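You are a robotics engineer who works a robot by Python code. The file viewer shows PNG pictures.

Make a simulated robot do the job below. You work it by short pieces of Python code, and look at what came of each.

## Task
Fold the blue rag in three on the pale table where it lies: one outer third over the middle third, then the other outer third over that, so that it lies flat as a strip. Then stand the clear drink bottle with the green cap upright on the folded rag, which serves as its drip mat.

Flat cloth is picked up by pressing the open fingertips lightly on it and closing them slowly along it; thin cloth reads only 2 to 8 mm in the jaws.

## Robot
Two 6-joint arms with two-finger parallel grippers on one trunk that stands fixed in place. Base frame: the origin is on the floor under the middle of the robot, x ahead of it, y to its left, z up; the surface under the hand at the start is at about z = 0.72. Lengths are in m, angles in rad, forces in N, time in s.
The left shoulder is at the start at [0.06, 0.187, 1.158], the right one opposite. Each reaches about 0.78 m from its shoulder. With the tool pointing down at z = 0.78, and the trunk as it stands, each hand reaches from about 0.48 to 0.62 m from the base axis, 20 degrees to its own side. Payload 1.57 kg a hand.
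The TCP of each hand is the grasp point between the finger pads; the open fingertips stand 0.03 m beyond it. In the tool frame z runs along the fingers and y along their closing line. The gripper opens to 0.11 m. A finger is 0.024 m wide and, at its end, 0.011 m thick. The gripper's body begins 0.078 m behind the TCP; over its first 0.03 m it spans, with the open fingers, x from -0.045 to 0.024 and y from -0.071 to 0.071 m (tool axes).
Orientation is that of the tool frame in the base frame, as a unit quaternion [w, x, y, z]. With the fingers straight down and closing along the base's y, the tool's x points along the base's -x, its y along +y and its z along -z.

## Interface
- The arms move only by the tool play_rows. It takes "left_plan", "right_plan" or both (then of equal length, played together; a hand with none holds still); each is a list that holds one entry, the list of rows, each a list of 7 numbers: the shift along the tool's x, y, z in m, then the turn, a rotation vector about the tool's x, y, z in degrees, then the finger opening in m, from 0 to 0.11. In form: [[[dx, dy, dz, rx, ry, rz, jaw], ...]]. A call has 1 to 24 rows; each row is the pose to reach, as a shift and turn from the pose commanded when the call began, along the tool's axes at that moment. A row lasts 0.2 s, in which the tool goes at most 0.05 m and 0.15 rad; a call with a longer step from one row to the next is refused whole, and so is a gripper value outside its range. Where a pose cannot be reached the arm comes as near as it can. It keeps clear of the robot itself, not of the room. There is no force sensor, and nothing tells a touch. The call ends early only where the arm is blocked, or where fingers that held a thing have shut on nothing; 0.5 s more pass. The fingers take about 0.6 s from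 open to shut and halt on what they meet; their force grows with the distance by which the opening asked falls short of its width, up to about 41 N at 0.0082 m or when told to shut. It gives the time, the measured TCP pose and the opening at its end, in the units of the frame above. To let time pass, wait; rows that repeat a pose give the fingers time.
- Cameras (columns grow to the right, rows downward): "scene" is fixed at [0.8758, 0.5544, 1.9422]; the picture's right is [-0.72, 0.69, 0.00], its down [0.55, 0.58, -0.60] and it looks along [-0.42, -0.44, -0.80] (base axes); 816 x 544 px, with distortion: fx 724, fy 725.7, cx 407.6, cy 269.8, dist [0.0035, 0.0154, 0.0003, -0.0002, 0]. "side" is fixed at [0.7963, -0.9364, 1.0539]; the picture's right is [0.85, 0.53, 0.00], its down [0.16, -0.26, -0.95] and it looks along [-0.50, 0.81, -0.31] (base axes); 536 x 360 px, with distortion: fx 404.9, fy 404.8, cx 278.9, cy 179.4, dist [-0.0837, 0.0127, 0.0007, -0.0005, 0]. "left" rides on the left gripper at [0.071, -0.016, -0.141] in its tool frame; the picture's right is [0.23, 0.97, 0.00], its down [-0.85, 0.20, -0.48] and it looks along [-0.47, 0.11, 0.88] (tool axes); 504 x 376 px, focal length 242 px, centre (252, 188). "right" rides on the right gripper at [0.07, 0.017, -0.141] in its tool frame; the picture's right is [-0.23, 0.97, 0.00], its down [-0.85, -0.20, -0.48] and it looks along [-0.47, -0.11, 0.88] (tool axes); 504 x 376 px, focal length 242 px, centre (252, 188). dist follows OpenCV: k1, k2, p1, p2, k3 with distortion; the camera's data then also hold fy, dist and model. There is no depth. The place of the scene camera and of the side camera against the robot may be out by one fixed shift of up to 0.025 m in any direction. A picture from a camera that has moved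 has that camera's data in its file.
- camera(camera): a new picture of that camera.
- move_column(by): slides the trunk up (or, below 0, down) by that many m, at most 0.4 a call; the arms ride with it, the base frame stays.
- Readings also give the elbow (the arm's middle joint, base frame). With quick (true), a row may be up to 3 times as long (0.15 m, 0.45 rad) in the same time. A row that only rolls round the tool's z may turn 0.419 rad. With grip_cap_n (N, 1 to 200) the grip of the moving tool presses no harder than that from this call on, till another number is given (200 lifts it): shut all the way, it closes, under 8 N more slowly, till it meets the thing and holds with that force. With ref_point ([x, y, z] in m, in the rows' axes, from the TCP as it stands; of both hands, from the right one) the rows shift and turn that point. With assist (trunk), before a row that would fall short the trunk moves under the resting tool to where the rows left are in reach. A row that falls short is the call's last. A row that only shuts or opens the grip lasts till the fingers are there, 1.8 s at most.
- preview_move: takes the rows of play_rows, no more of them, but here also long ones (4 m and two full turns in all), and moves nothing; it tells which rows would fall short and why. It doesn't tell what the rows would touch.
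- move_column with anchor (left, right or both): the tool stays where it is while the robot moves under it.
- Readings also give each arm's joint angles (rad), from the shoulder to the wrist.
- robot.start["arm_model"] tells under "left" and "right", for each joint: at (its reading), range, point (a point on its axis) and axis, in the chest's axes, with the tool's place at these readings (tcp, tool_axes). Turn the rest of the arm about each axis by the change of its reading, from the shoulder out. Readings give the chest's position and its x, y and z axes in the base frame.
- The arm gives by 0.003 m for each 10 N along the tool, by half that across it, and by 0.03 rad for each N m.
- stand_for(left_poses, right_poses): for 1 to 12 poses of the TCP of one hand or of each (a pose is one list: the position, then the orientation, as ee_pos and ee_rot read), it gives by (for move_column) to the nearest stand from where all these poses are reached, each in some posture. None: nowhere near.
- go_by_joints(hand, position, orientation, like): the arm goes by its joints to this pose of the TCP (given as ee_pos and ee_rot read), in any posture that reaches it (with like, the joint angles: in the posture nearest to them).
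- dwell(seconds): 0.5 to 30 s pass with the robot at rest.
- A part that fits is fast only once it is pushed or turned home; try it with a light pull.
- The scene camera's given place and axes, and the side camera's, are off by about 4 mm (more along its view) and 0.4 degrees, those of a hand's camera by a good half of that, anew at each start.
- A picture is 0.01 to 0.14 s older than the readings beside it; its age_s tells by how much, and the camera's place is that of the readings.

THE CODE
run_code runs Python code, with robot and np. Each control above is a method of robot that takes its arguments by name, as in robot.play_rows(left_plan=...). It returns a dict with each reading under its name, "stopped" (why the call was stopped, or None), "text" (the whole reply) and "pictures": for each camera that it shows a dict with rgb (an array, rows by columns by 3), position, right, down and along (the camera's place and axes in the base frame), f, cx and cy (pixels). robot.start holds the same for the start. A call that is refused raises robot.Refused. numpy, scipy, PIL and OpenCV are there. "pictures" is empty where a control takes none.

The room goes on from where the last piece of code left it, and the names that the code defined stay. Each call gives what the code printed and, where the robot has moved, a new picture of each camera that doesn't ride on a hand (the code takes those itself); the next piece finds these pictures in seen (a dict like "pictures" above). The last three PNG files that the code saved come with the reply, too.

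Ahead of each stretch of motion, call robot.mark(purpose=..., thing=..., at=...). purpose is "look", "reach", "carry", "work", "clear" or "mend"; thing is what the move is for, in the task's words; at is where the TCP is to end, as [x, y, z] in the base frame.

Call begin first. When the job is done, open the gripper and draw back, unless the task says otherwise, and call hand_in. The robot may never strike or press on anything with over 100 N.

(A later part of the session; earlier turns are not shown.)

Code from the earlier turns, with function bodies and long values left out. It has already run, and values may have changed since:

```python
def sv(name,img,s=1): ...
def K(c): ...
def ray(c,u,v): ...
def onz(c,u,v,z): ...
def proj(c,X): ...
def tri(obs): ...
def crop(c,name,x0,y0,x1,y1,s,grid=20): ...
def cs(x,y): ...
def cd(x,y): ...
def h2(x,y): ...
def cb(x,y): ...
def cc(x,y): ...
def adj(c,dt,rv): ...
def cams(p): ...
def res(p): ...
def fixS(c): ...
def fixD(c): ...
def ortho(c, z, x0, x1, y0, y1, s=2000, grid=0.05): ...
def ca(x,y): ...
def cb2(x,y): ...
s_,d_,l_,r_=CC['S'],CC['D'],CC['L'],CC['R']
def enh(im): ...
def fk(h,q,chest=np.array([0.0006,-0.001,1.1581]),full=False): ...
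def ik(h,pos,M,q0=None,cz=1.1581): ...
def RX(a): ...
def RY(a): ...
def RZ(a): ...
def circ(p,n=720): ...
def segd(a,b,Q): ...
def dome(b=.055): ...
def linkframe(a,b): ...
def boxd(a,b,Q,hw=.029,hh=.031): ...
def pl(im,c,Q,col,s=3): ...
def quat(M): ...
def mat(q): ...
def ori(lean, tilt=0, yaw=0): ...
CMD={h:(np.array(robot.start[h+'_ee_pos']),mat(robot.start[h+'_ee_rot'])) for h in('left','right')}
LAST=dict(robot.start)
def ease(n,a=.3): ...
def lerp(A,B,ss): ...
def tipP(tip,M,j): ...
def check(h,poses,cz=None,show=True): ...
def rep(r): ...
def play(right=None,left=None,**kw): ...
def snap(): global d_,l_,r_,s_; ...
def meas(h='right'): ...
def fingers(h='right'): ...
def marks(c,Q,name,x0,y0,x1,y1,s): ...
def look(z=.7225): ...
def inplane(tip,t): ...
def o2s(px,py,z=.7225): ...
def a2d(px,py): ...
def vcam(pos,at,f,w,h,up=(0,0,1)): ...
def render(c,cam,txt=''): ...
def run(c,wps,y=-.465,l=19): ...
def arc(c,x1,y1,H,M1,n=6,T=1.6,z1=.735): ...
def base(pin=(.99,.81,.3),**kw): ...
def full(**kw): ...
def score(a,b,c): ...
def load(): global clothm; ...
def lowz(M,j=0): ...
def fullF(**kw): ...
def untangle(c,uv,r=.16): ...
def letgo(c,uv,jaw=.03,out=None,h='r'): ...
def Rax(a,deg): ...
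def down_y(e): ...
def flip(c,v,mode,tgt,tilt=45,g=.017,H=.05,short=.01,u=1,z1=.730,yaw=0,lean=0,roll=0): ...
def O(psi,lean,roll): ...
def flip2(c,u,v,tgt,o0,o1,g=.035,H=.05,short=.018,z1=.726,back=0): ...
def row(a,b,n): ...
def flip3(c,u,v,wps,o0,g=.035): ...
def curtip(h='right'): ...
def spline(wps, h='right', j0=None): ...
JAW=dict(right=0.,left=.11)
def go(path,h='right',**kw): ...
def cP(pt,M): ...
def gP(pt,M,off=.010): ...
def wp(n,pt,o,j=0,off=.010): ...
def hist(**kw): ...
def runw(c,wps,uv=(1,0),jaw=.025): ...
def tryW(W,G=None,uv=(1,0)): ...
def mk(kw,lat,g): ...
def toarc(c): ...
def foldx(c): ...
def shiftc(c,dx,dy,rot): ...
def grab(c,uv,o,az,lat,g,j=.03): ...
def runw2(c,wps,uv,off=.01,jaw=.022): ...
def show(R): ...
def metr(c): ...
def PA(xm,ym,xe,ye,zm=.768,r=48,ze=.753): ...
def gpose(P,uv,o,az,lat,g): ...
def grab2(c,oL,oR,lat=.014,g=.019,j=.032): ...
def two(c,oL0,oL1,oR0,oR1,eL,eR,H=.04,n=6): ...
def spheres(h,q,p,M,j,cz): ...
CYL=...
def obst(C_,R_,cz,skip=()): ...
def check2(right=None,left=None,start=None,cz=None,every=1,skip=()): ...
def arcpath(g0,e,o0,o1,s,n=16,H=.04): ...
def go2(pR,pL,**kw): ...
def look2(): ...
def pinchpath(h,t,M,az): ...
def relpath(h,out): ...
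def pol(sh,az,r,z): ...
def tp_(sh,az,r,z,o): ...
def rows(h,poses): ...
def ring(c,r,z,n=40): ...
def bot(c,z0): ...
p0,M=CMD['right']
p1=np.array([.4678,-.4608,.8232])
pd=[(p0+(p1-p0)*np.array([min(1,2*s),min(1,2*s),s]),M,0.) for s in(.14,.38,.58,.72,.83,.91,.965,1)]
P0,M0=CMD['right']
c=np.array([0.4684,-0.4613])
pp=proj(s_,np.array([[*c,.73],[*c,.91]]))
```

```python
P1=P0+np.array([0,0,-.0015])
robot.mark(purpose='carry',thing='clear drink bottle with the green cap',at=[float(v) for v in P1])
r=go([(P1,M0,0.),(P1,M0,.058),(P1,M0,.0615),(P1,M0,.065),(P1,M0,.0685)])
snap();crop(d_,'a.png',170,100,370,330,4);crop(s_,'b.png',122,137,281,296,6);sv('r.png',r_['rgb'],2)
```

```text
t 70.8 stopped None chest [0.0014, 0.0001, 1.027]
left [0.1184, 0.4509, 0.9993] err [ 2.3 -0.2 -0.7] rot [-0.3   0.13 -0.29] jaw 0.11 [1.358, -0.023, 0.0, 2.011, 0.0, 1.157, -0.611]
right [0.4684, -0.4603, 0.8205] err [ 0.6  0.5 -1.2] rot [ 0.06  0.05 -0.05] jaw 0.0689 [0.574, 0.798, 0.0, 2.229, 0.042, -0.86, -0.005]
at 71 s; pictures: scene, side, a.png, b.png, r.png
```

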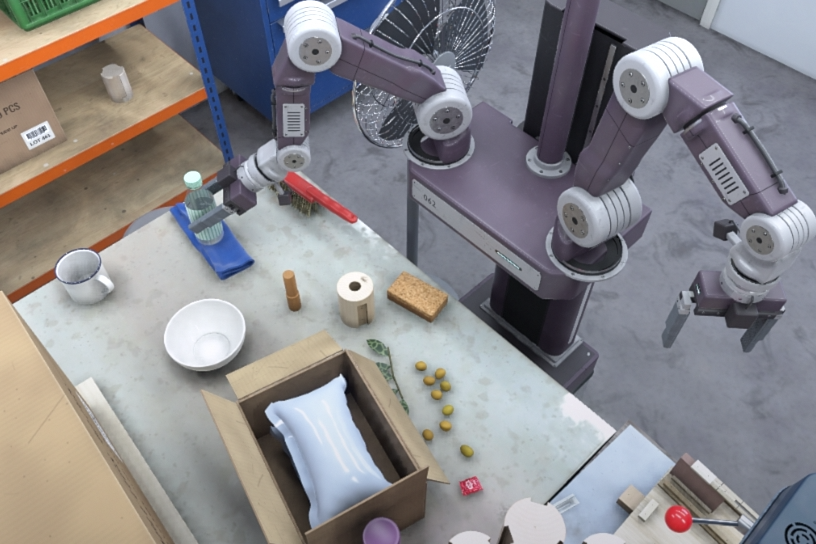

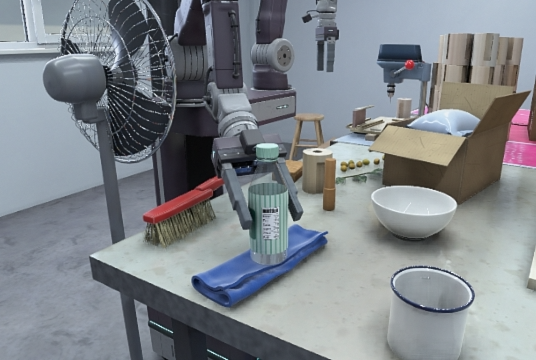

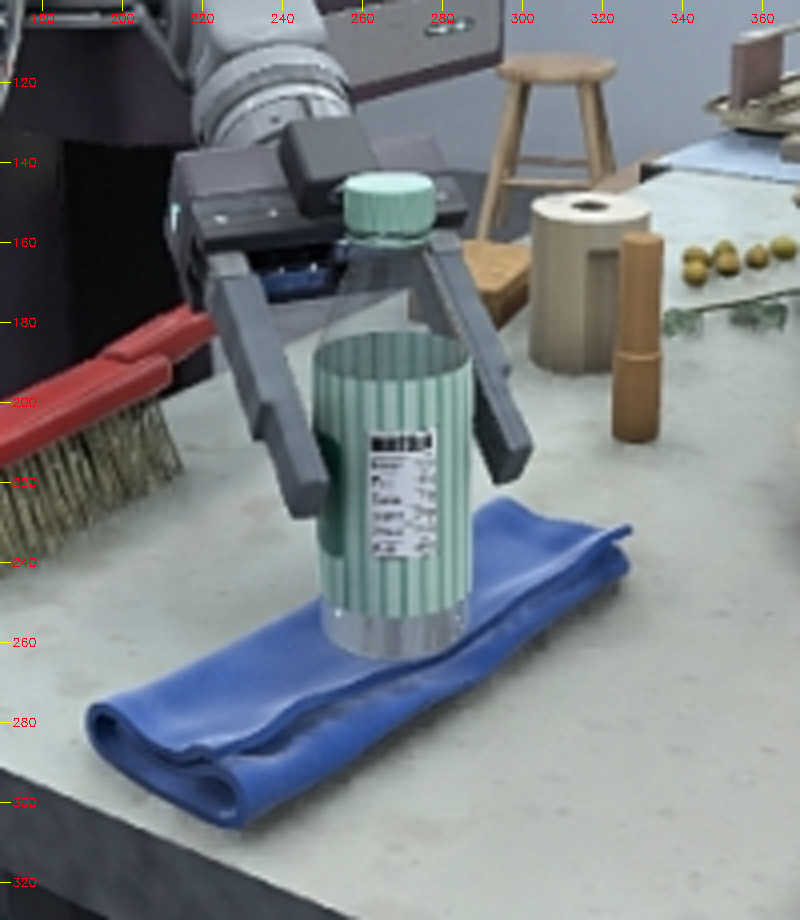

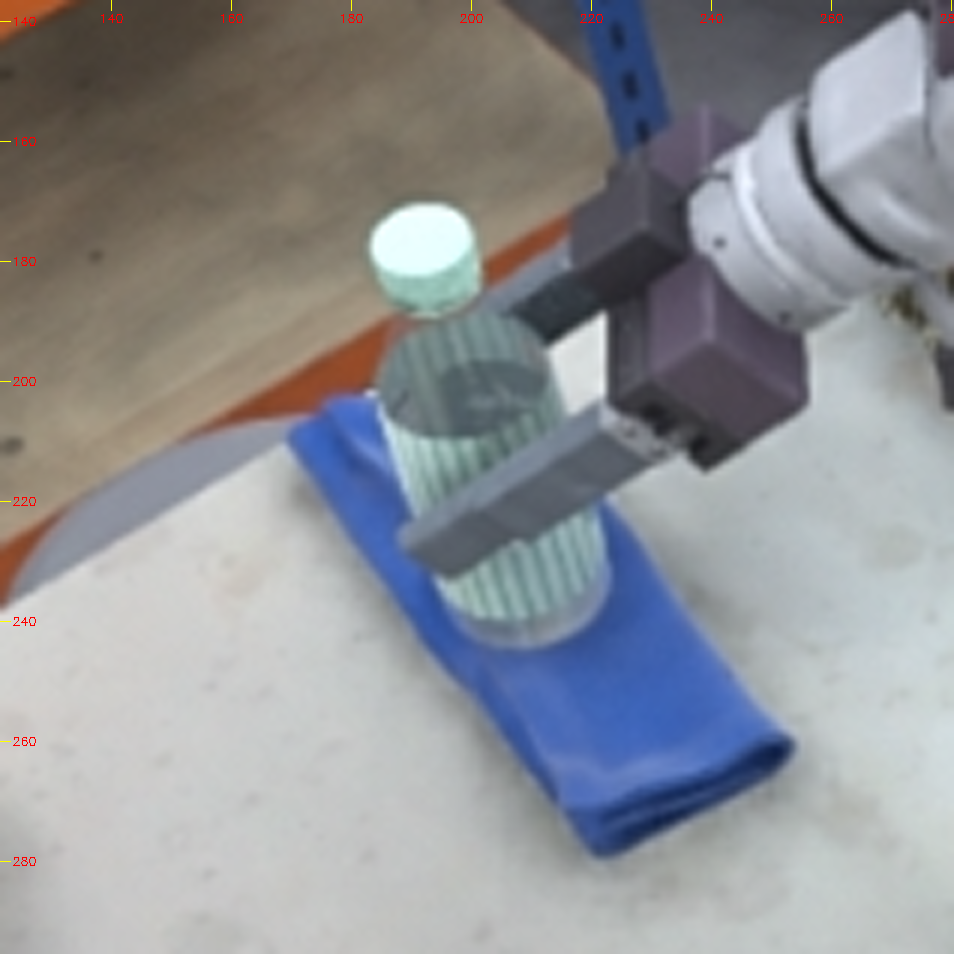

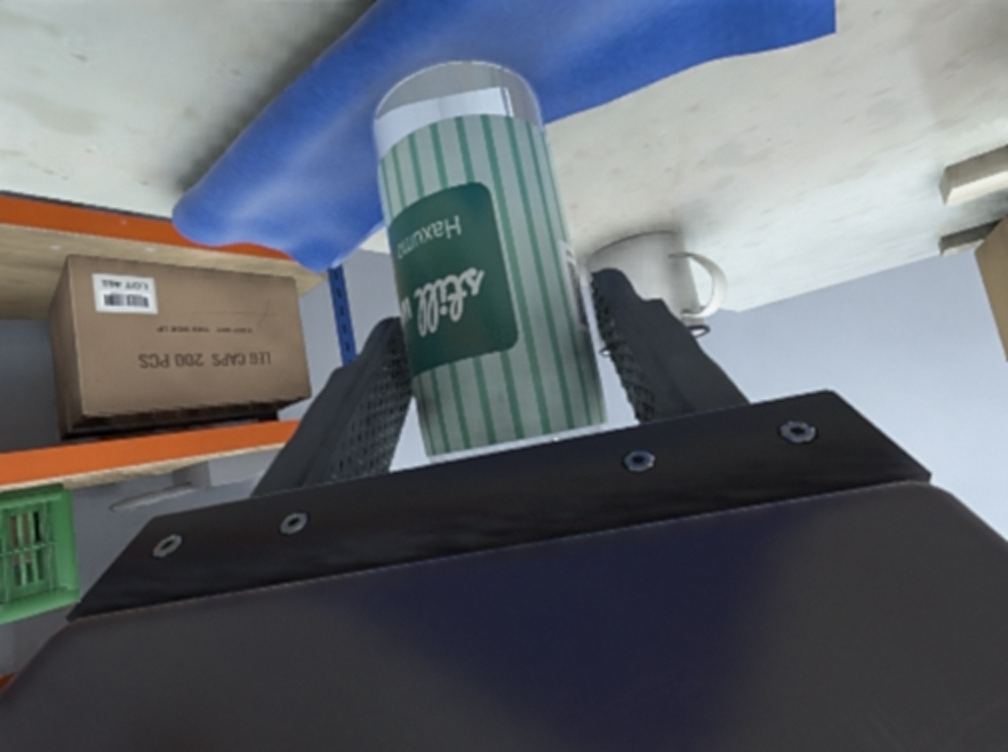

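```python
print(CYL)
t0=curtip();u=np.array([np.cos(np.radians(-35)),np.sin(np.radians(-35)),0]);Z=np.array([0,0,1.])
ret=spline([(2,t0-.003*u+.003*Z,O(-35,56,0),.10),(3,t0-.04*u+.035*Z,O(-35,52,0),.11),(3,t0-.085*u+.095*Z,O(-35,42,0),.11),(4,t0-.115*u+.165*Z+np.array([0.012,.02,0]),O(-31,30,0),.11)])
check2(right=ret,skip=('bottle',))
print(robot.preview_move(right_plan=[rows('right',ret)])['text'])
# clearance between the hand and the standing bottle
cb=np.array([0.4684,-0.4613])
def handpts(p,M,j):
    A=[]
    for s in(-1,1):
        for x in(-.012,0,.012):
            for z in np.linspace(-.078,.03,12): A.append([x,s*j/2,z])
    B=[[x,y,z] for x in np.linspace(-.05,.03,5) for y in np.linspace(-.07,.07,9) for z in(-.078,-.11)]
    return p+np.array(A)@M.T,p+np.array(B)@M.T
def db(Q):
    rr=np.linalg.norm(Q[:,:2]-cb,axis=1);h=Q[:,2]-.7316
    prof=np.c_[np.interp(np.linspace(0,.178,90),[0,.115,.155,.178],[.03,.03,.016,.016]),np.linspace(0,.178,90)]
    return np.linalg.norm(np.c_[rr,h][:,None]-prof[None],axis=2).min()
for p in [(*CMD['right'],.0689)]+ret: print([round(db(Q),3) for Q in handpts(*p)],end=' ')
```

```text
{'peg': (0.448, -0.201, 0.013, 0.828), 'roll': (0.3685, -0.1, 0.035, 0.814), 'bowl': (0.632, -0.227, 0.079, 0.785), 'mug': (0.726, -0.525, 0.062, 0.796), 'bottle': (0.2957, 0.31, 0.03, 0.897)}
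r [ 0.487 -0.475  0.806] [ 0.58  0.8   2.23  0.04 -0.86 -0.  ]  brush 0.059 fan 0.033 arms 0.225
r [ 0.486 -0.473  0.808] [ 0.58  0.79  2.24  0.04 -0.86 -0.  ]  brush 0.059 fan 0.034 arms 0.225
r [ 0.479 -0.469  0.814] [ 0.58  0.75  2.28  0.04 -0.85 -0.01]  handle 0.063 fan 0.035 arms 0.225
r [ 0.468 -0.461  0.826] [ 0.57  0.67  2.33  0.04 -0.8  -0.01]  handle 0.069 fan 0.037 arms 0.225
r [ 0.455 -0.452  0.84 ] [ 0.57  0.58  2.39  0.04 -0.73 -0.01]  handle 0.081 fan 0.039 arms 0.225
r [ 0.442 -0.444  0.858] [ 0.57  0.46  2.42  0.05 -0.59 -0.02]  handle 0.102 fan 0.042 arms 0.225
r [ 0.428 -0.435  0.879] [ 0.58  0.32  2.42  0.07 -0.4  -0.04]  chest 0.130 fan 0.045 arms 0.225
r [ 0.419 -0.426  0.9  ] [ 0.57  0.21  2.39  0.14 -0.19 -0.11]  chest 0.129 fan 0.048 arms 0.225
r [ 0.414 -0.415  0.921] [ 0.56  0.12  2.34 -1.06  0.03  1.09]  chest 0.139 fan 0.049 arms 0.225
r [ 0.41  -0.403  0.944] [ 0.54  0.05  2.26 -0.11  0.22  0.15]  chest 0.155 fan 0.050 arms 0.225
r [ 0.407 -0.393  0.962] [ 0.52  0.01  2.18 -0.05  0.39  0.08]  chest 0.173 fan 0.051 arms 0.225
r [ 0.406 -0.389  0.97 ] [ 0.52  0.01  2.13 -0.02  0.48  0.03]  peg 0.180 fan 0.051 arms 0.225
max step [0.028 0.064]
right hand would fall short: row 9, 10, 11, 12 (row 9: the arm can't take that pose from this posture; short by 0.005 m and 0.017 rad; another posture of the arm reaches the last pose; with assist the robot looks for a place from which the rows are in reach)
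[np.float64(0.004), np.float64(0.021)] [np.float64(0.012), np.float64(0.022)] [np.float64(0.02), np.float64(0.024)] [np.float64(0.022), np.float64(0.032)] [np.float64(0.023), np.float64(0.047)] [np.float64(0.026), np.float64(0.065)] [np.float64(0.034), np.float64(0.086)] [np.float64(0.048), np.float64(0.11)] [np.float64(0.06), np.float64(0.131)] [np.float64(0.065), np.float64(0.152)] [np.float64(0.077), np.float64(0.174)] [np.float64(0.09), np.float64(0.191)] [np.float64(0.095), np.float64(0.198)]
at 71 s; pictures: scene, side
```

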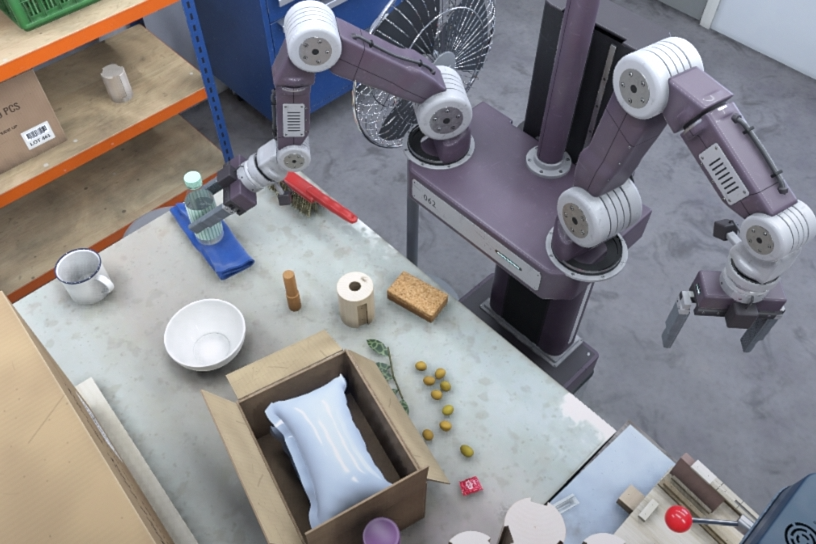

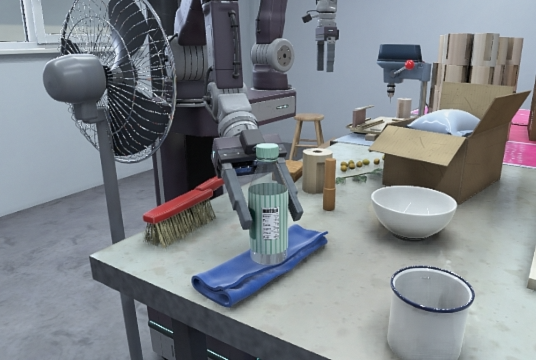

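```python
S=np.array([0.0603,-0.1858]);d=t0[:2]-S;R0=np.linalg.norm(d);az=np.degrees(np.arctan2(d[1],d[0]));print(R0,az)
u=np.r_[d/R0,0]
ret=spline([(2,t0-.003*u+.003*Z,O(-34.8,56,0),.10),(3,t0-.04*u+.035*Z,O(az,52,0),.11),(3,t0-.085*u+.09*Z,O(az,42,0),.11),(4,t0-.13*u+.15*Z,O(az,29,0),.11)])
check2(right=ret,skip=('bottle',))
print(robot.preview_move(right_plan=[rows('right',ret)])['text'])
for p in ret: print([float(round(db(Q),3)) for Q in handpts(*p)],end=' ')
```

```text
0.5164784894796924 -34.06082429506301
r [ 0.487 -0.475  0.806] [ 0.58  0.8   2.23  0.03 -0.86 -0.  ]  brush 0.058 fan 0.033 arms 0.225
r [ 0.486 -0.473  0.808] [ 0.58  0.79  2.24  0.03 -0.86 -0.  ]  brush 0.059 fan 0.033 arms 0.225
r [ 0.479 -0.469  0.814] [ 0.58  0.75  2.28  0.02 -0.85 -0.  ]  handle 0.063 fan 0.034 arms 0.225
r [ 0.467 -0.461  0.826] [ 0.59  0.67  2.33  0.02 -0.8  -0.  ]  handle 0.068 fan 0.036 arms 0.225
r [ 0.455 -0.453  0.84 ] [ 0.59  0.58  2.39  0.01 -0.73 -0.  ]  handle 0.080 fan 0.038 arms 0.225
r [ 0.443 -0.444  0.856] [ 0.59  0.46  2.42  0.   -0.6  -0.  ]  handle 0.101 fan 0.041 arms 0.225
r [ 0.43  -0.436  0.876] [ 0.59  0.33  2.42  0.01 -0.41 -0.  ]  chest 0.130 fan 0.044 arms 0.225
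r [ 0.418 -0.427  0.895] [ 0.59  0.22  2.4   0.02 -0.21 -0.01]  chest 0.126 fan 0.047 arms 0.225
r [ 0.406 -0.419  0.914] [ 0.59  0.13  2.36  0.17 -0.02 -0.17]  chest 0.130 fan 0.048 arms 0.225
r [ 0.394 -0.411  0.933] [ 0.59  0.05  2.31 -0.02  0.18  0.02]  chest 0.140 fan 0.049 arms 0.225
r [ 0.384 -0.405  0.949] [ 0.59 -0.    2.25 -0.01  0.35  0.01]  chest 0.153 fan 0.049 arms 0.225
r [ 0.38  -0.402  0.955] [ 0.59 -0.01  2.2  -0.01  0.44  0.01]  chest 0.162 fan 0.050 arms 0.225
max step [0.026 0.066]
every row is in reach
[0.012, 0.022] [0.02, 0.024] [0.021, 0.032] [0.023, 0.047] [0.026, 0.065] [0.034, 0.085] [0.047, 0.107] [0.059, 0.127] [0.071, 0.148] [0.086, 0.169] [0.101, 0.186] [0.107, 0.191]
at 71 s; pictures: scene, side
```

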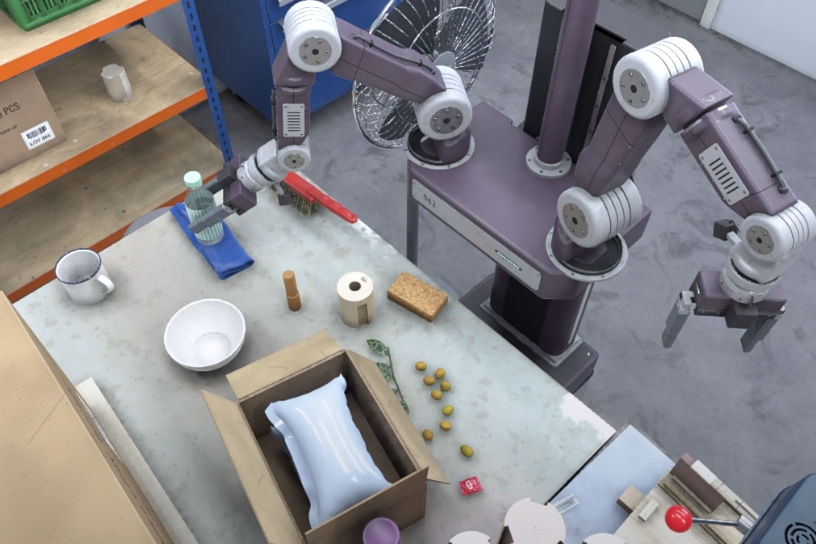

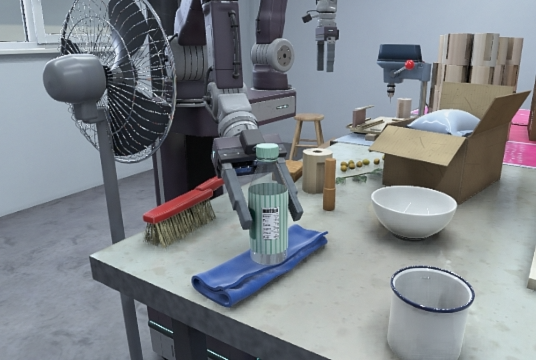

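```python
robot.mark(purpose='clear',thing='clear drink bottle with the green cap',at=[float(v) for v in ret[-1][0]])
r=go(ret)
snap();crop(d_,'a.png',170,100,370,330,4);crop(s_,'b.png',122,137,281,296,6);sv('r.png',r_['rgb'],2)
```

```text
t 74.3 stopped None chest [0.0009, 0.0004, 1.027]
left [0.118, 0.4512, 0.9992] err [ 1.9  0.1 -0.8] rot [-0.36 -0.02 -0.29] jaw 0.11 [1.358, -0.023, 0.0, 2.011, 0.0, 1.157, -0.611]
right [0.3666, -0.3952, 0.9811] err [-1.8 -1.1 -0.1] rot [-0.31 -0.34  0.02] jaw 0.1098 [0.593, -0.016, 0.0, 2.22, 0.002, 0.426, -0.002]
at 74 s; pictures: scene, side, a.png, b.png, r.png
```

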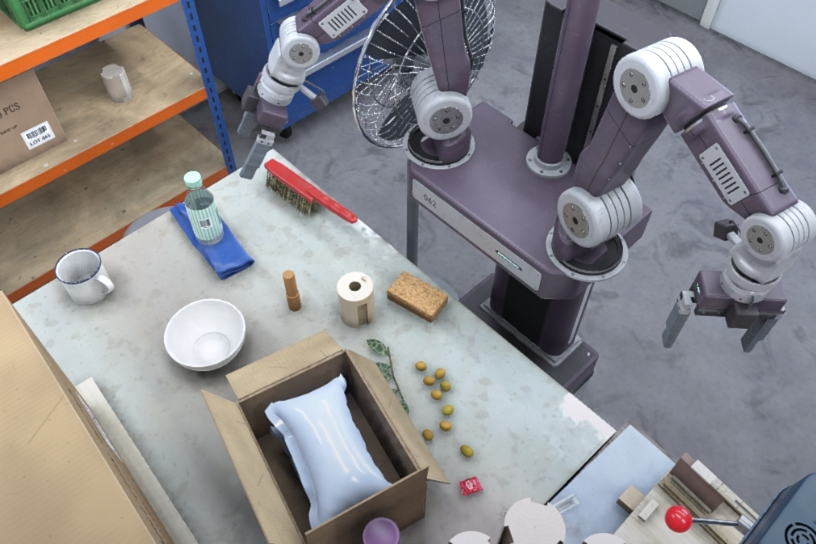

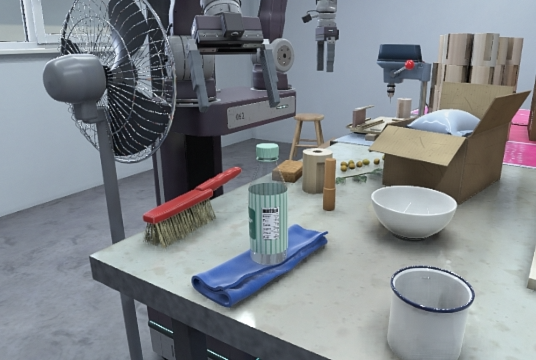

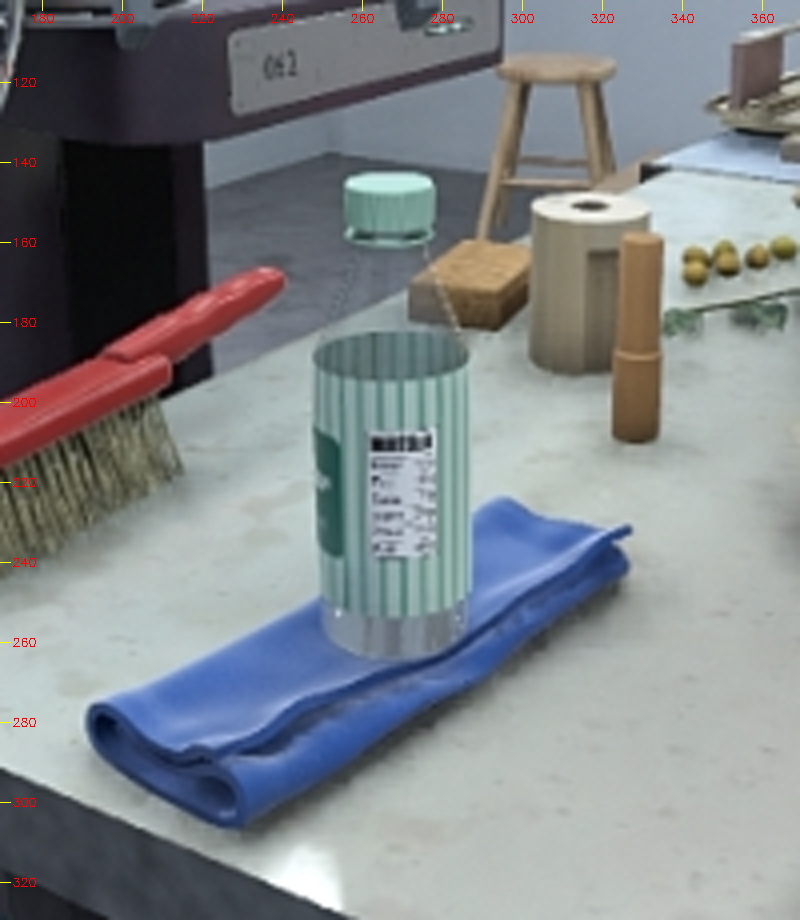

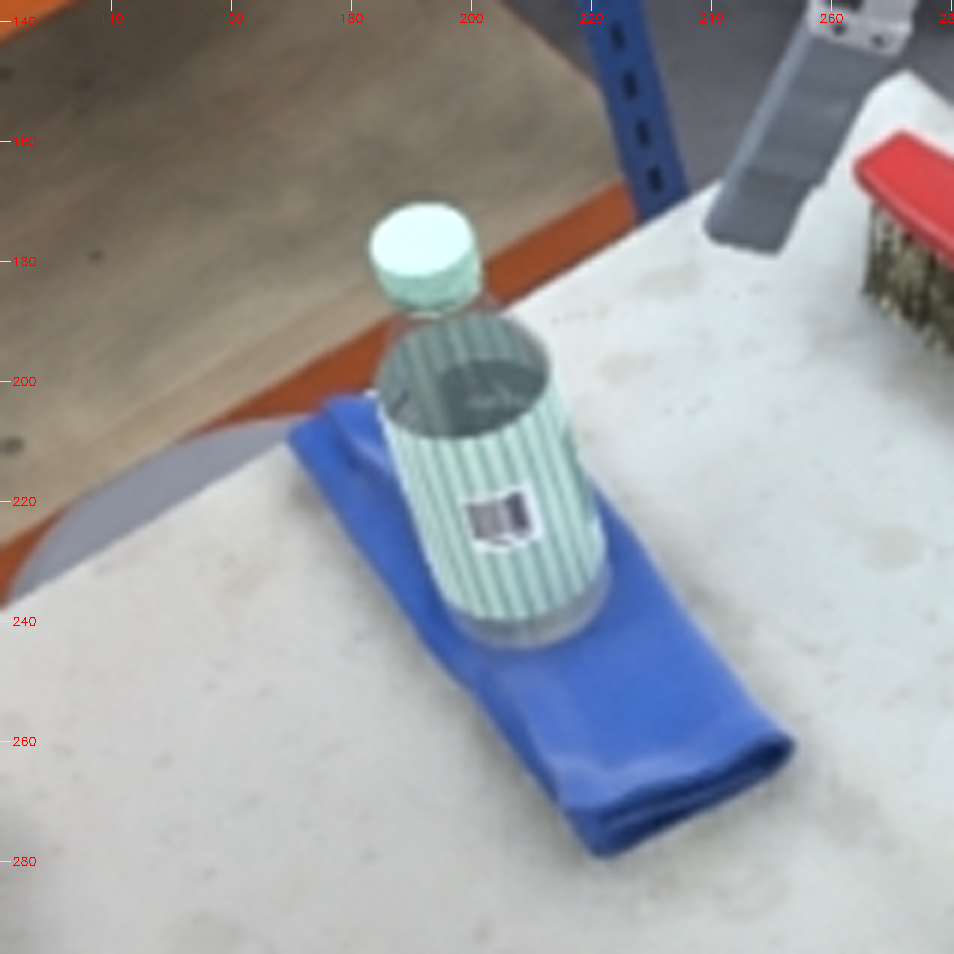

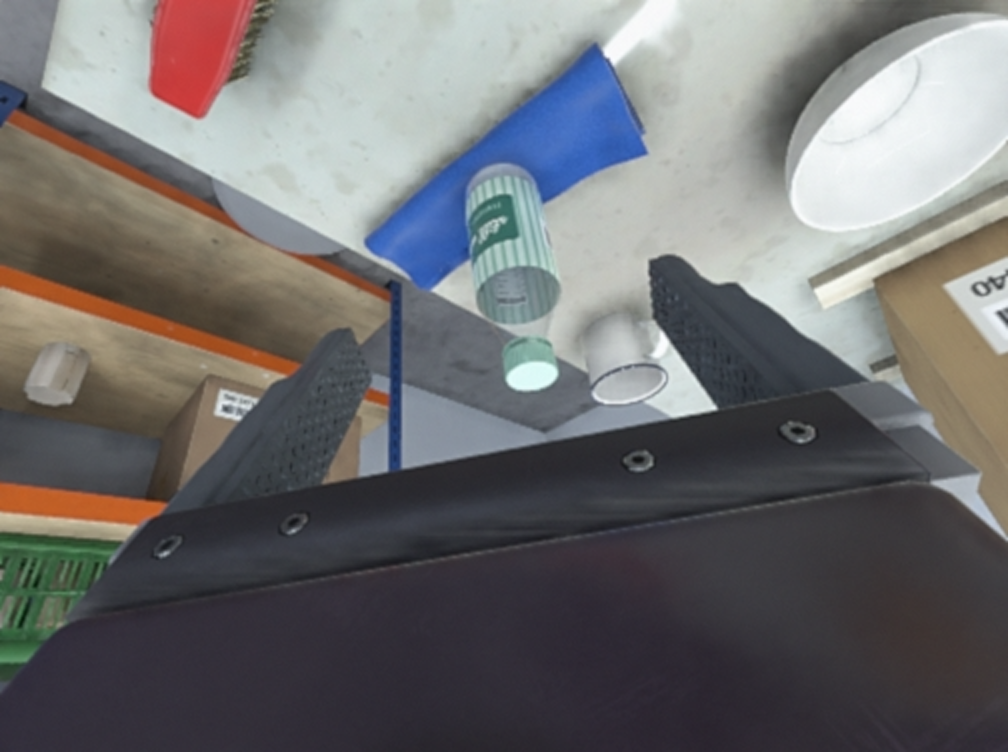

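```python
from PIL import Image
marks(d_,bot(cb,.7316),'a.png',200,120,340,290,5)
marks(s_,bot(cb,.7316),'b.png',150,160,270,290,6)
a0=robot.start['pictures']['scene']['rgb'];a1=s_['rgb']
Image.fromarray(np.vstack([a0,a1]).astype(np.uint8)).save('c.png')
```

```text
at 74 s; pictures: a.png, b.png, c.png
```

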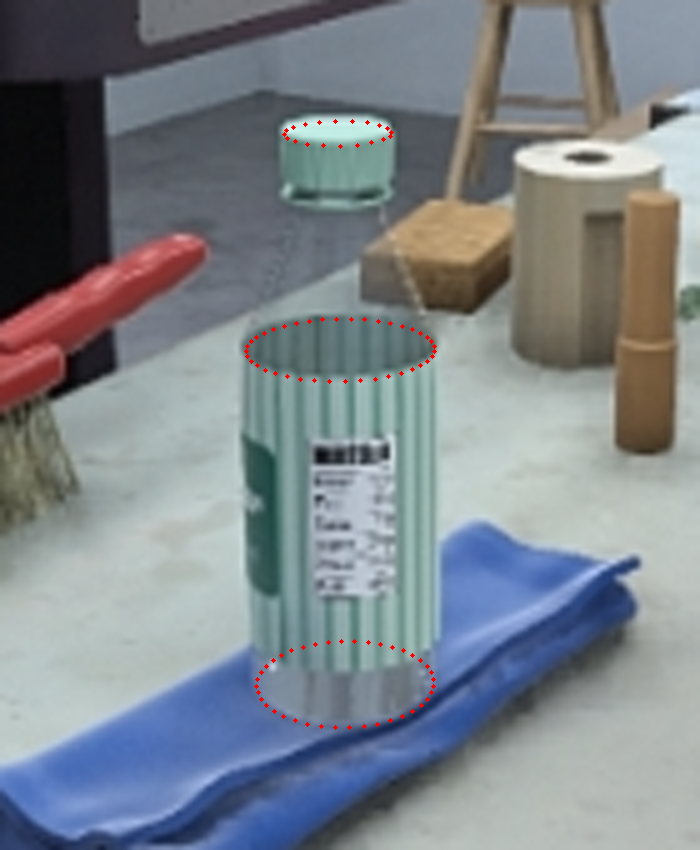

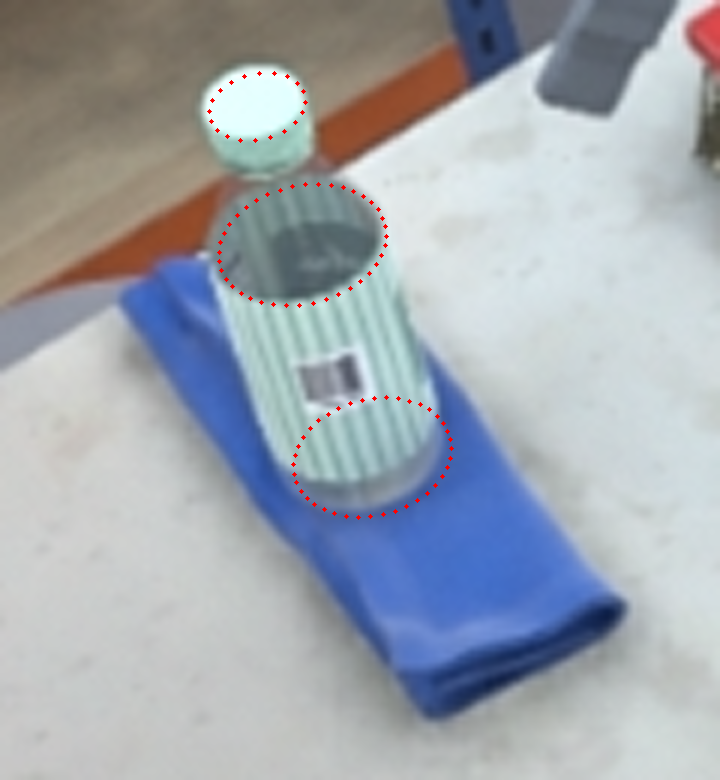

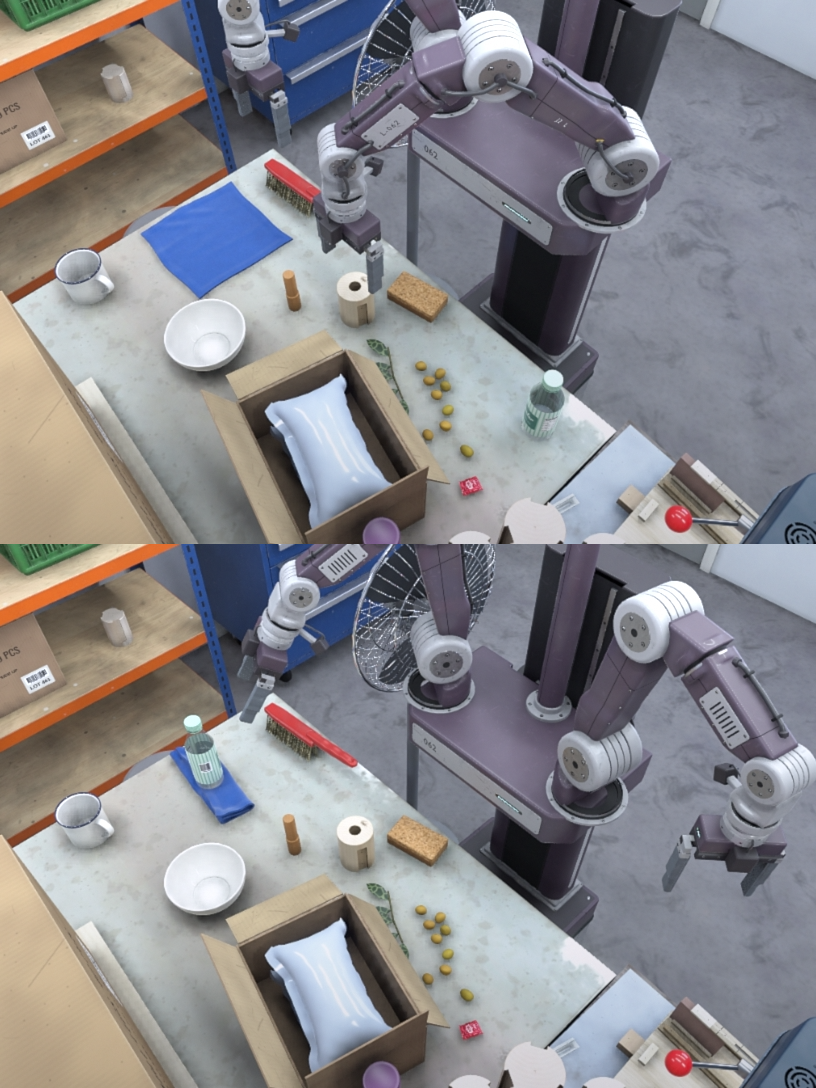

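Request:
hand_in()

```text
Handed in.
```

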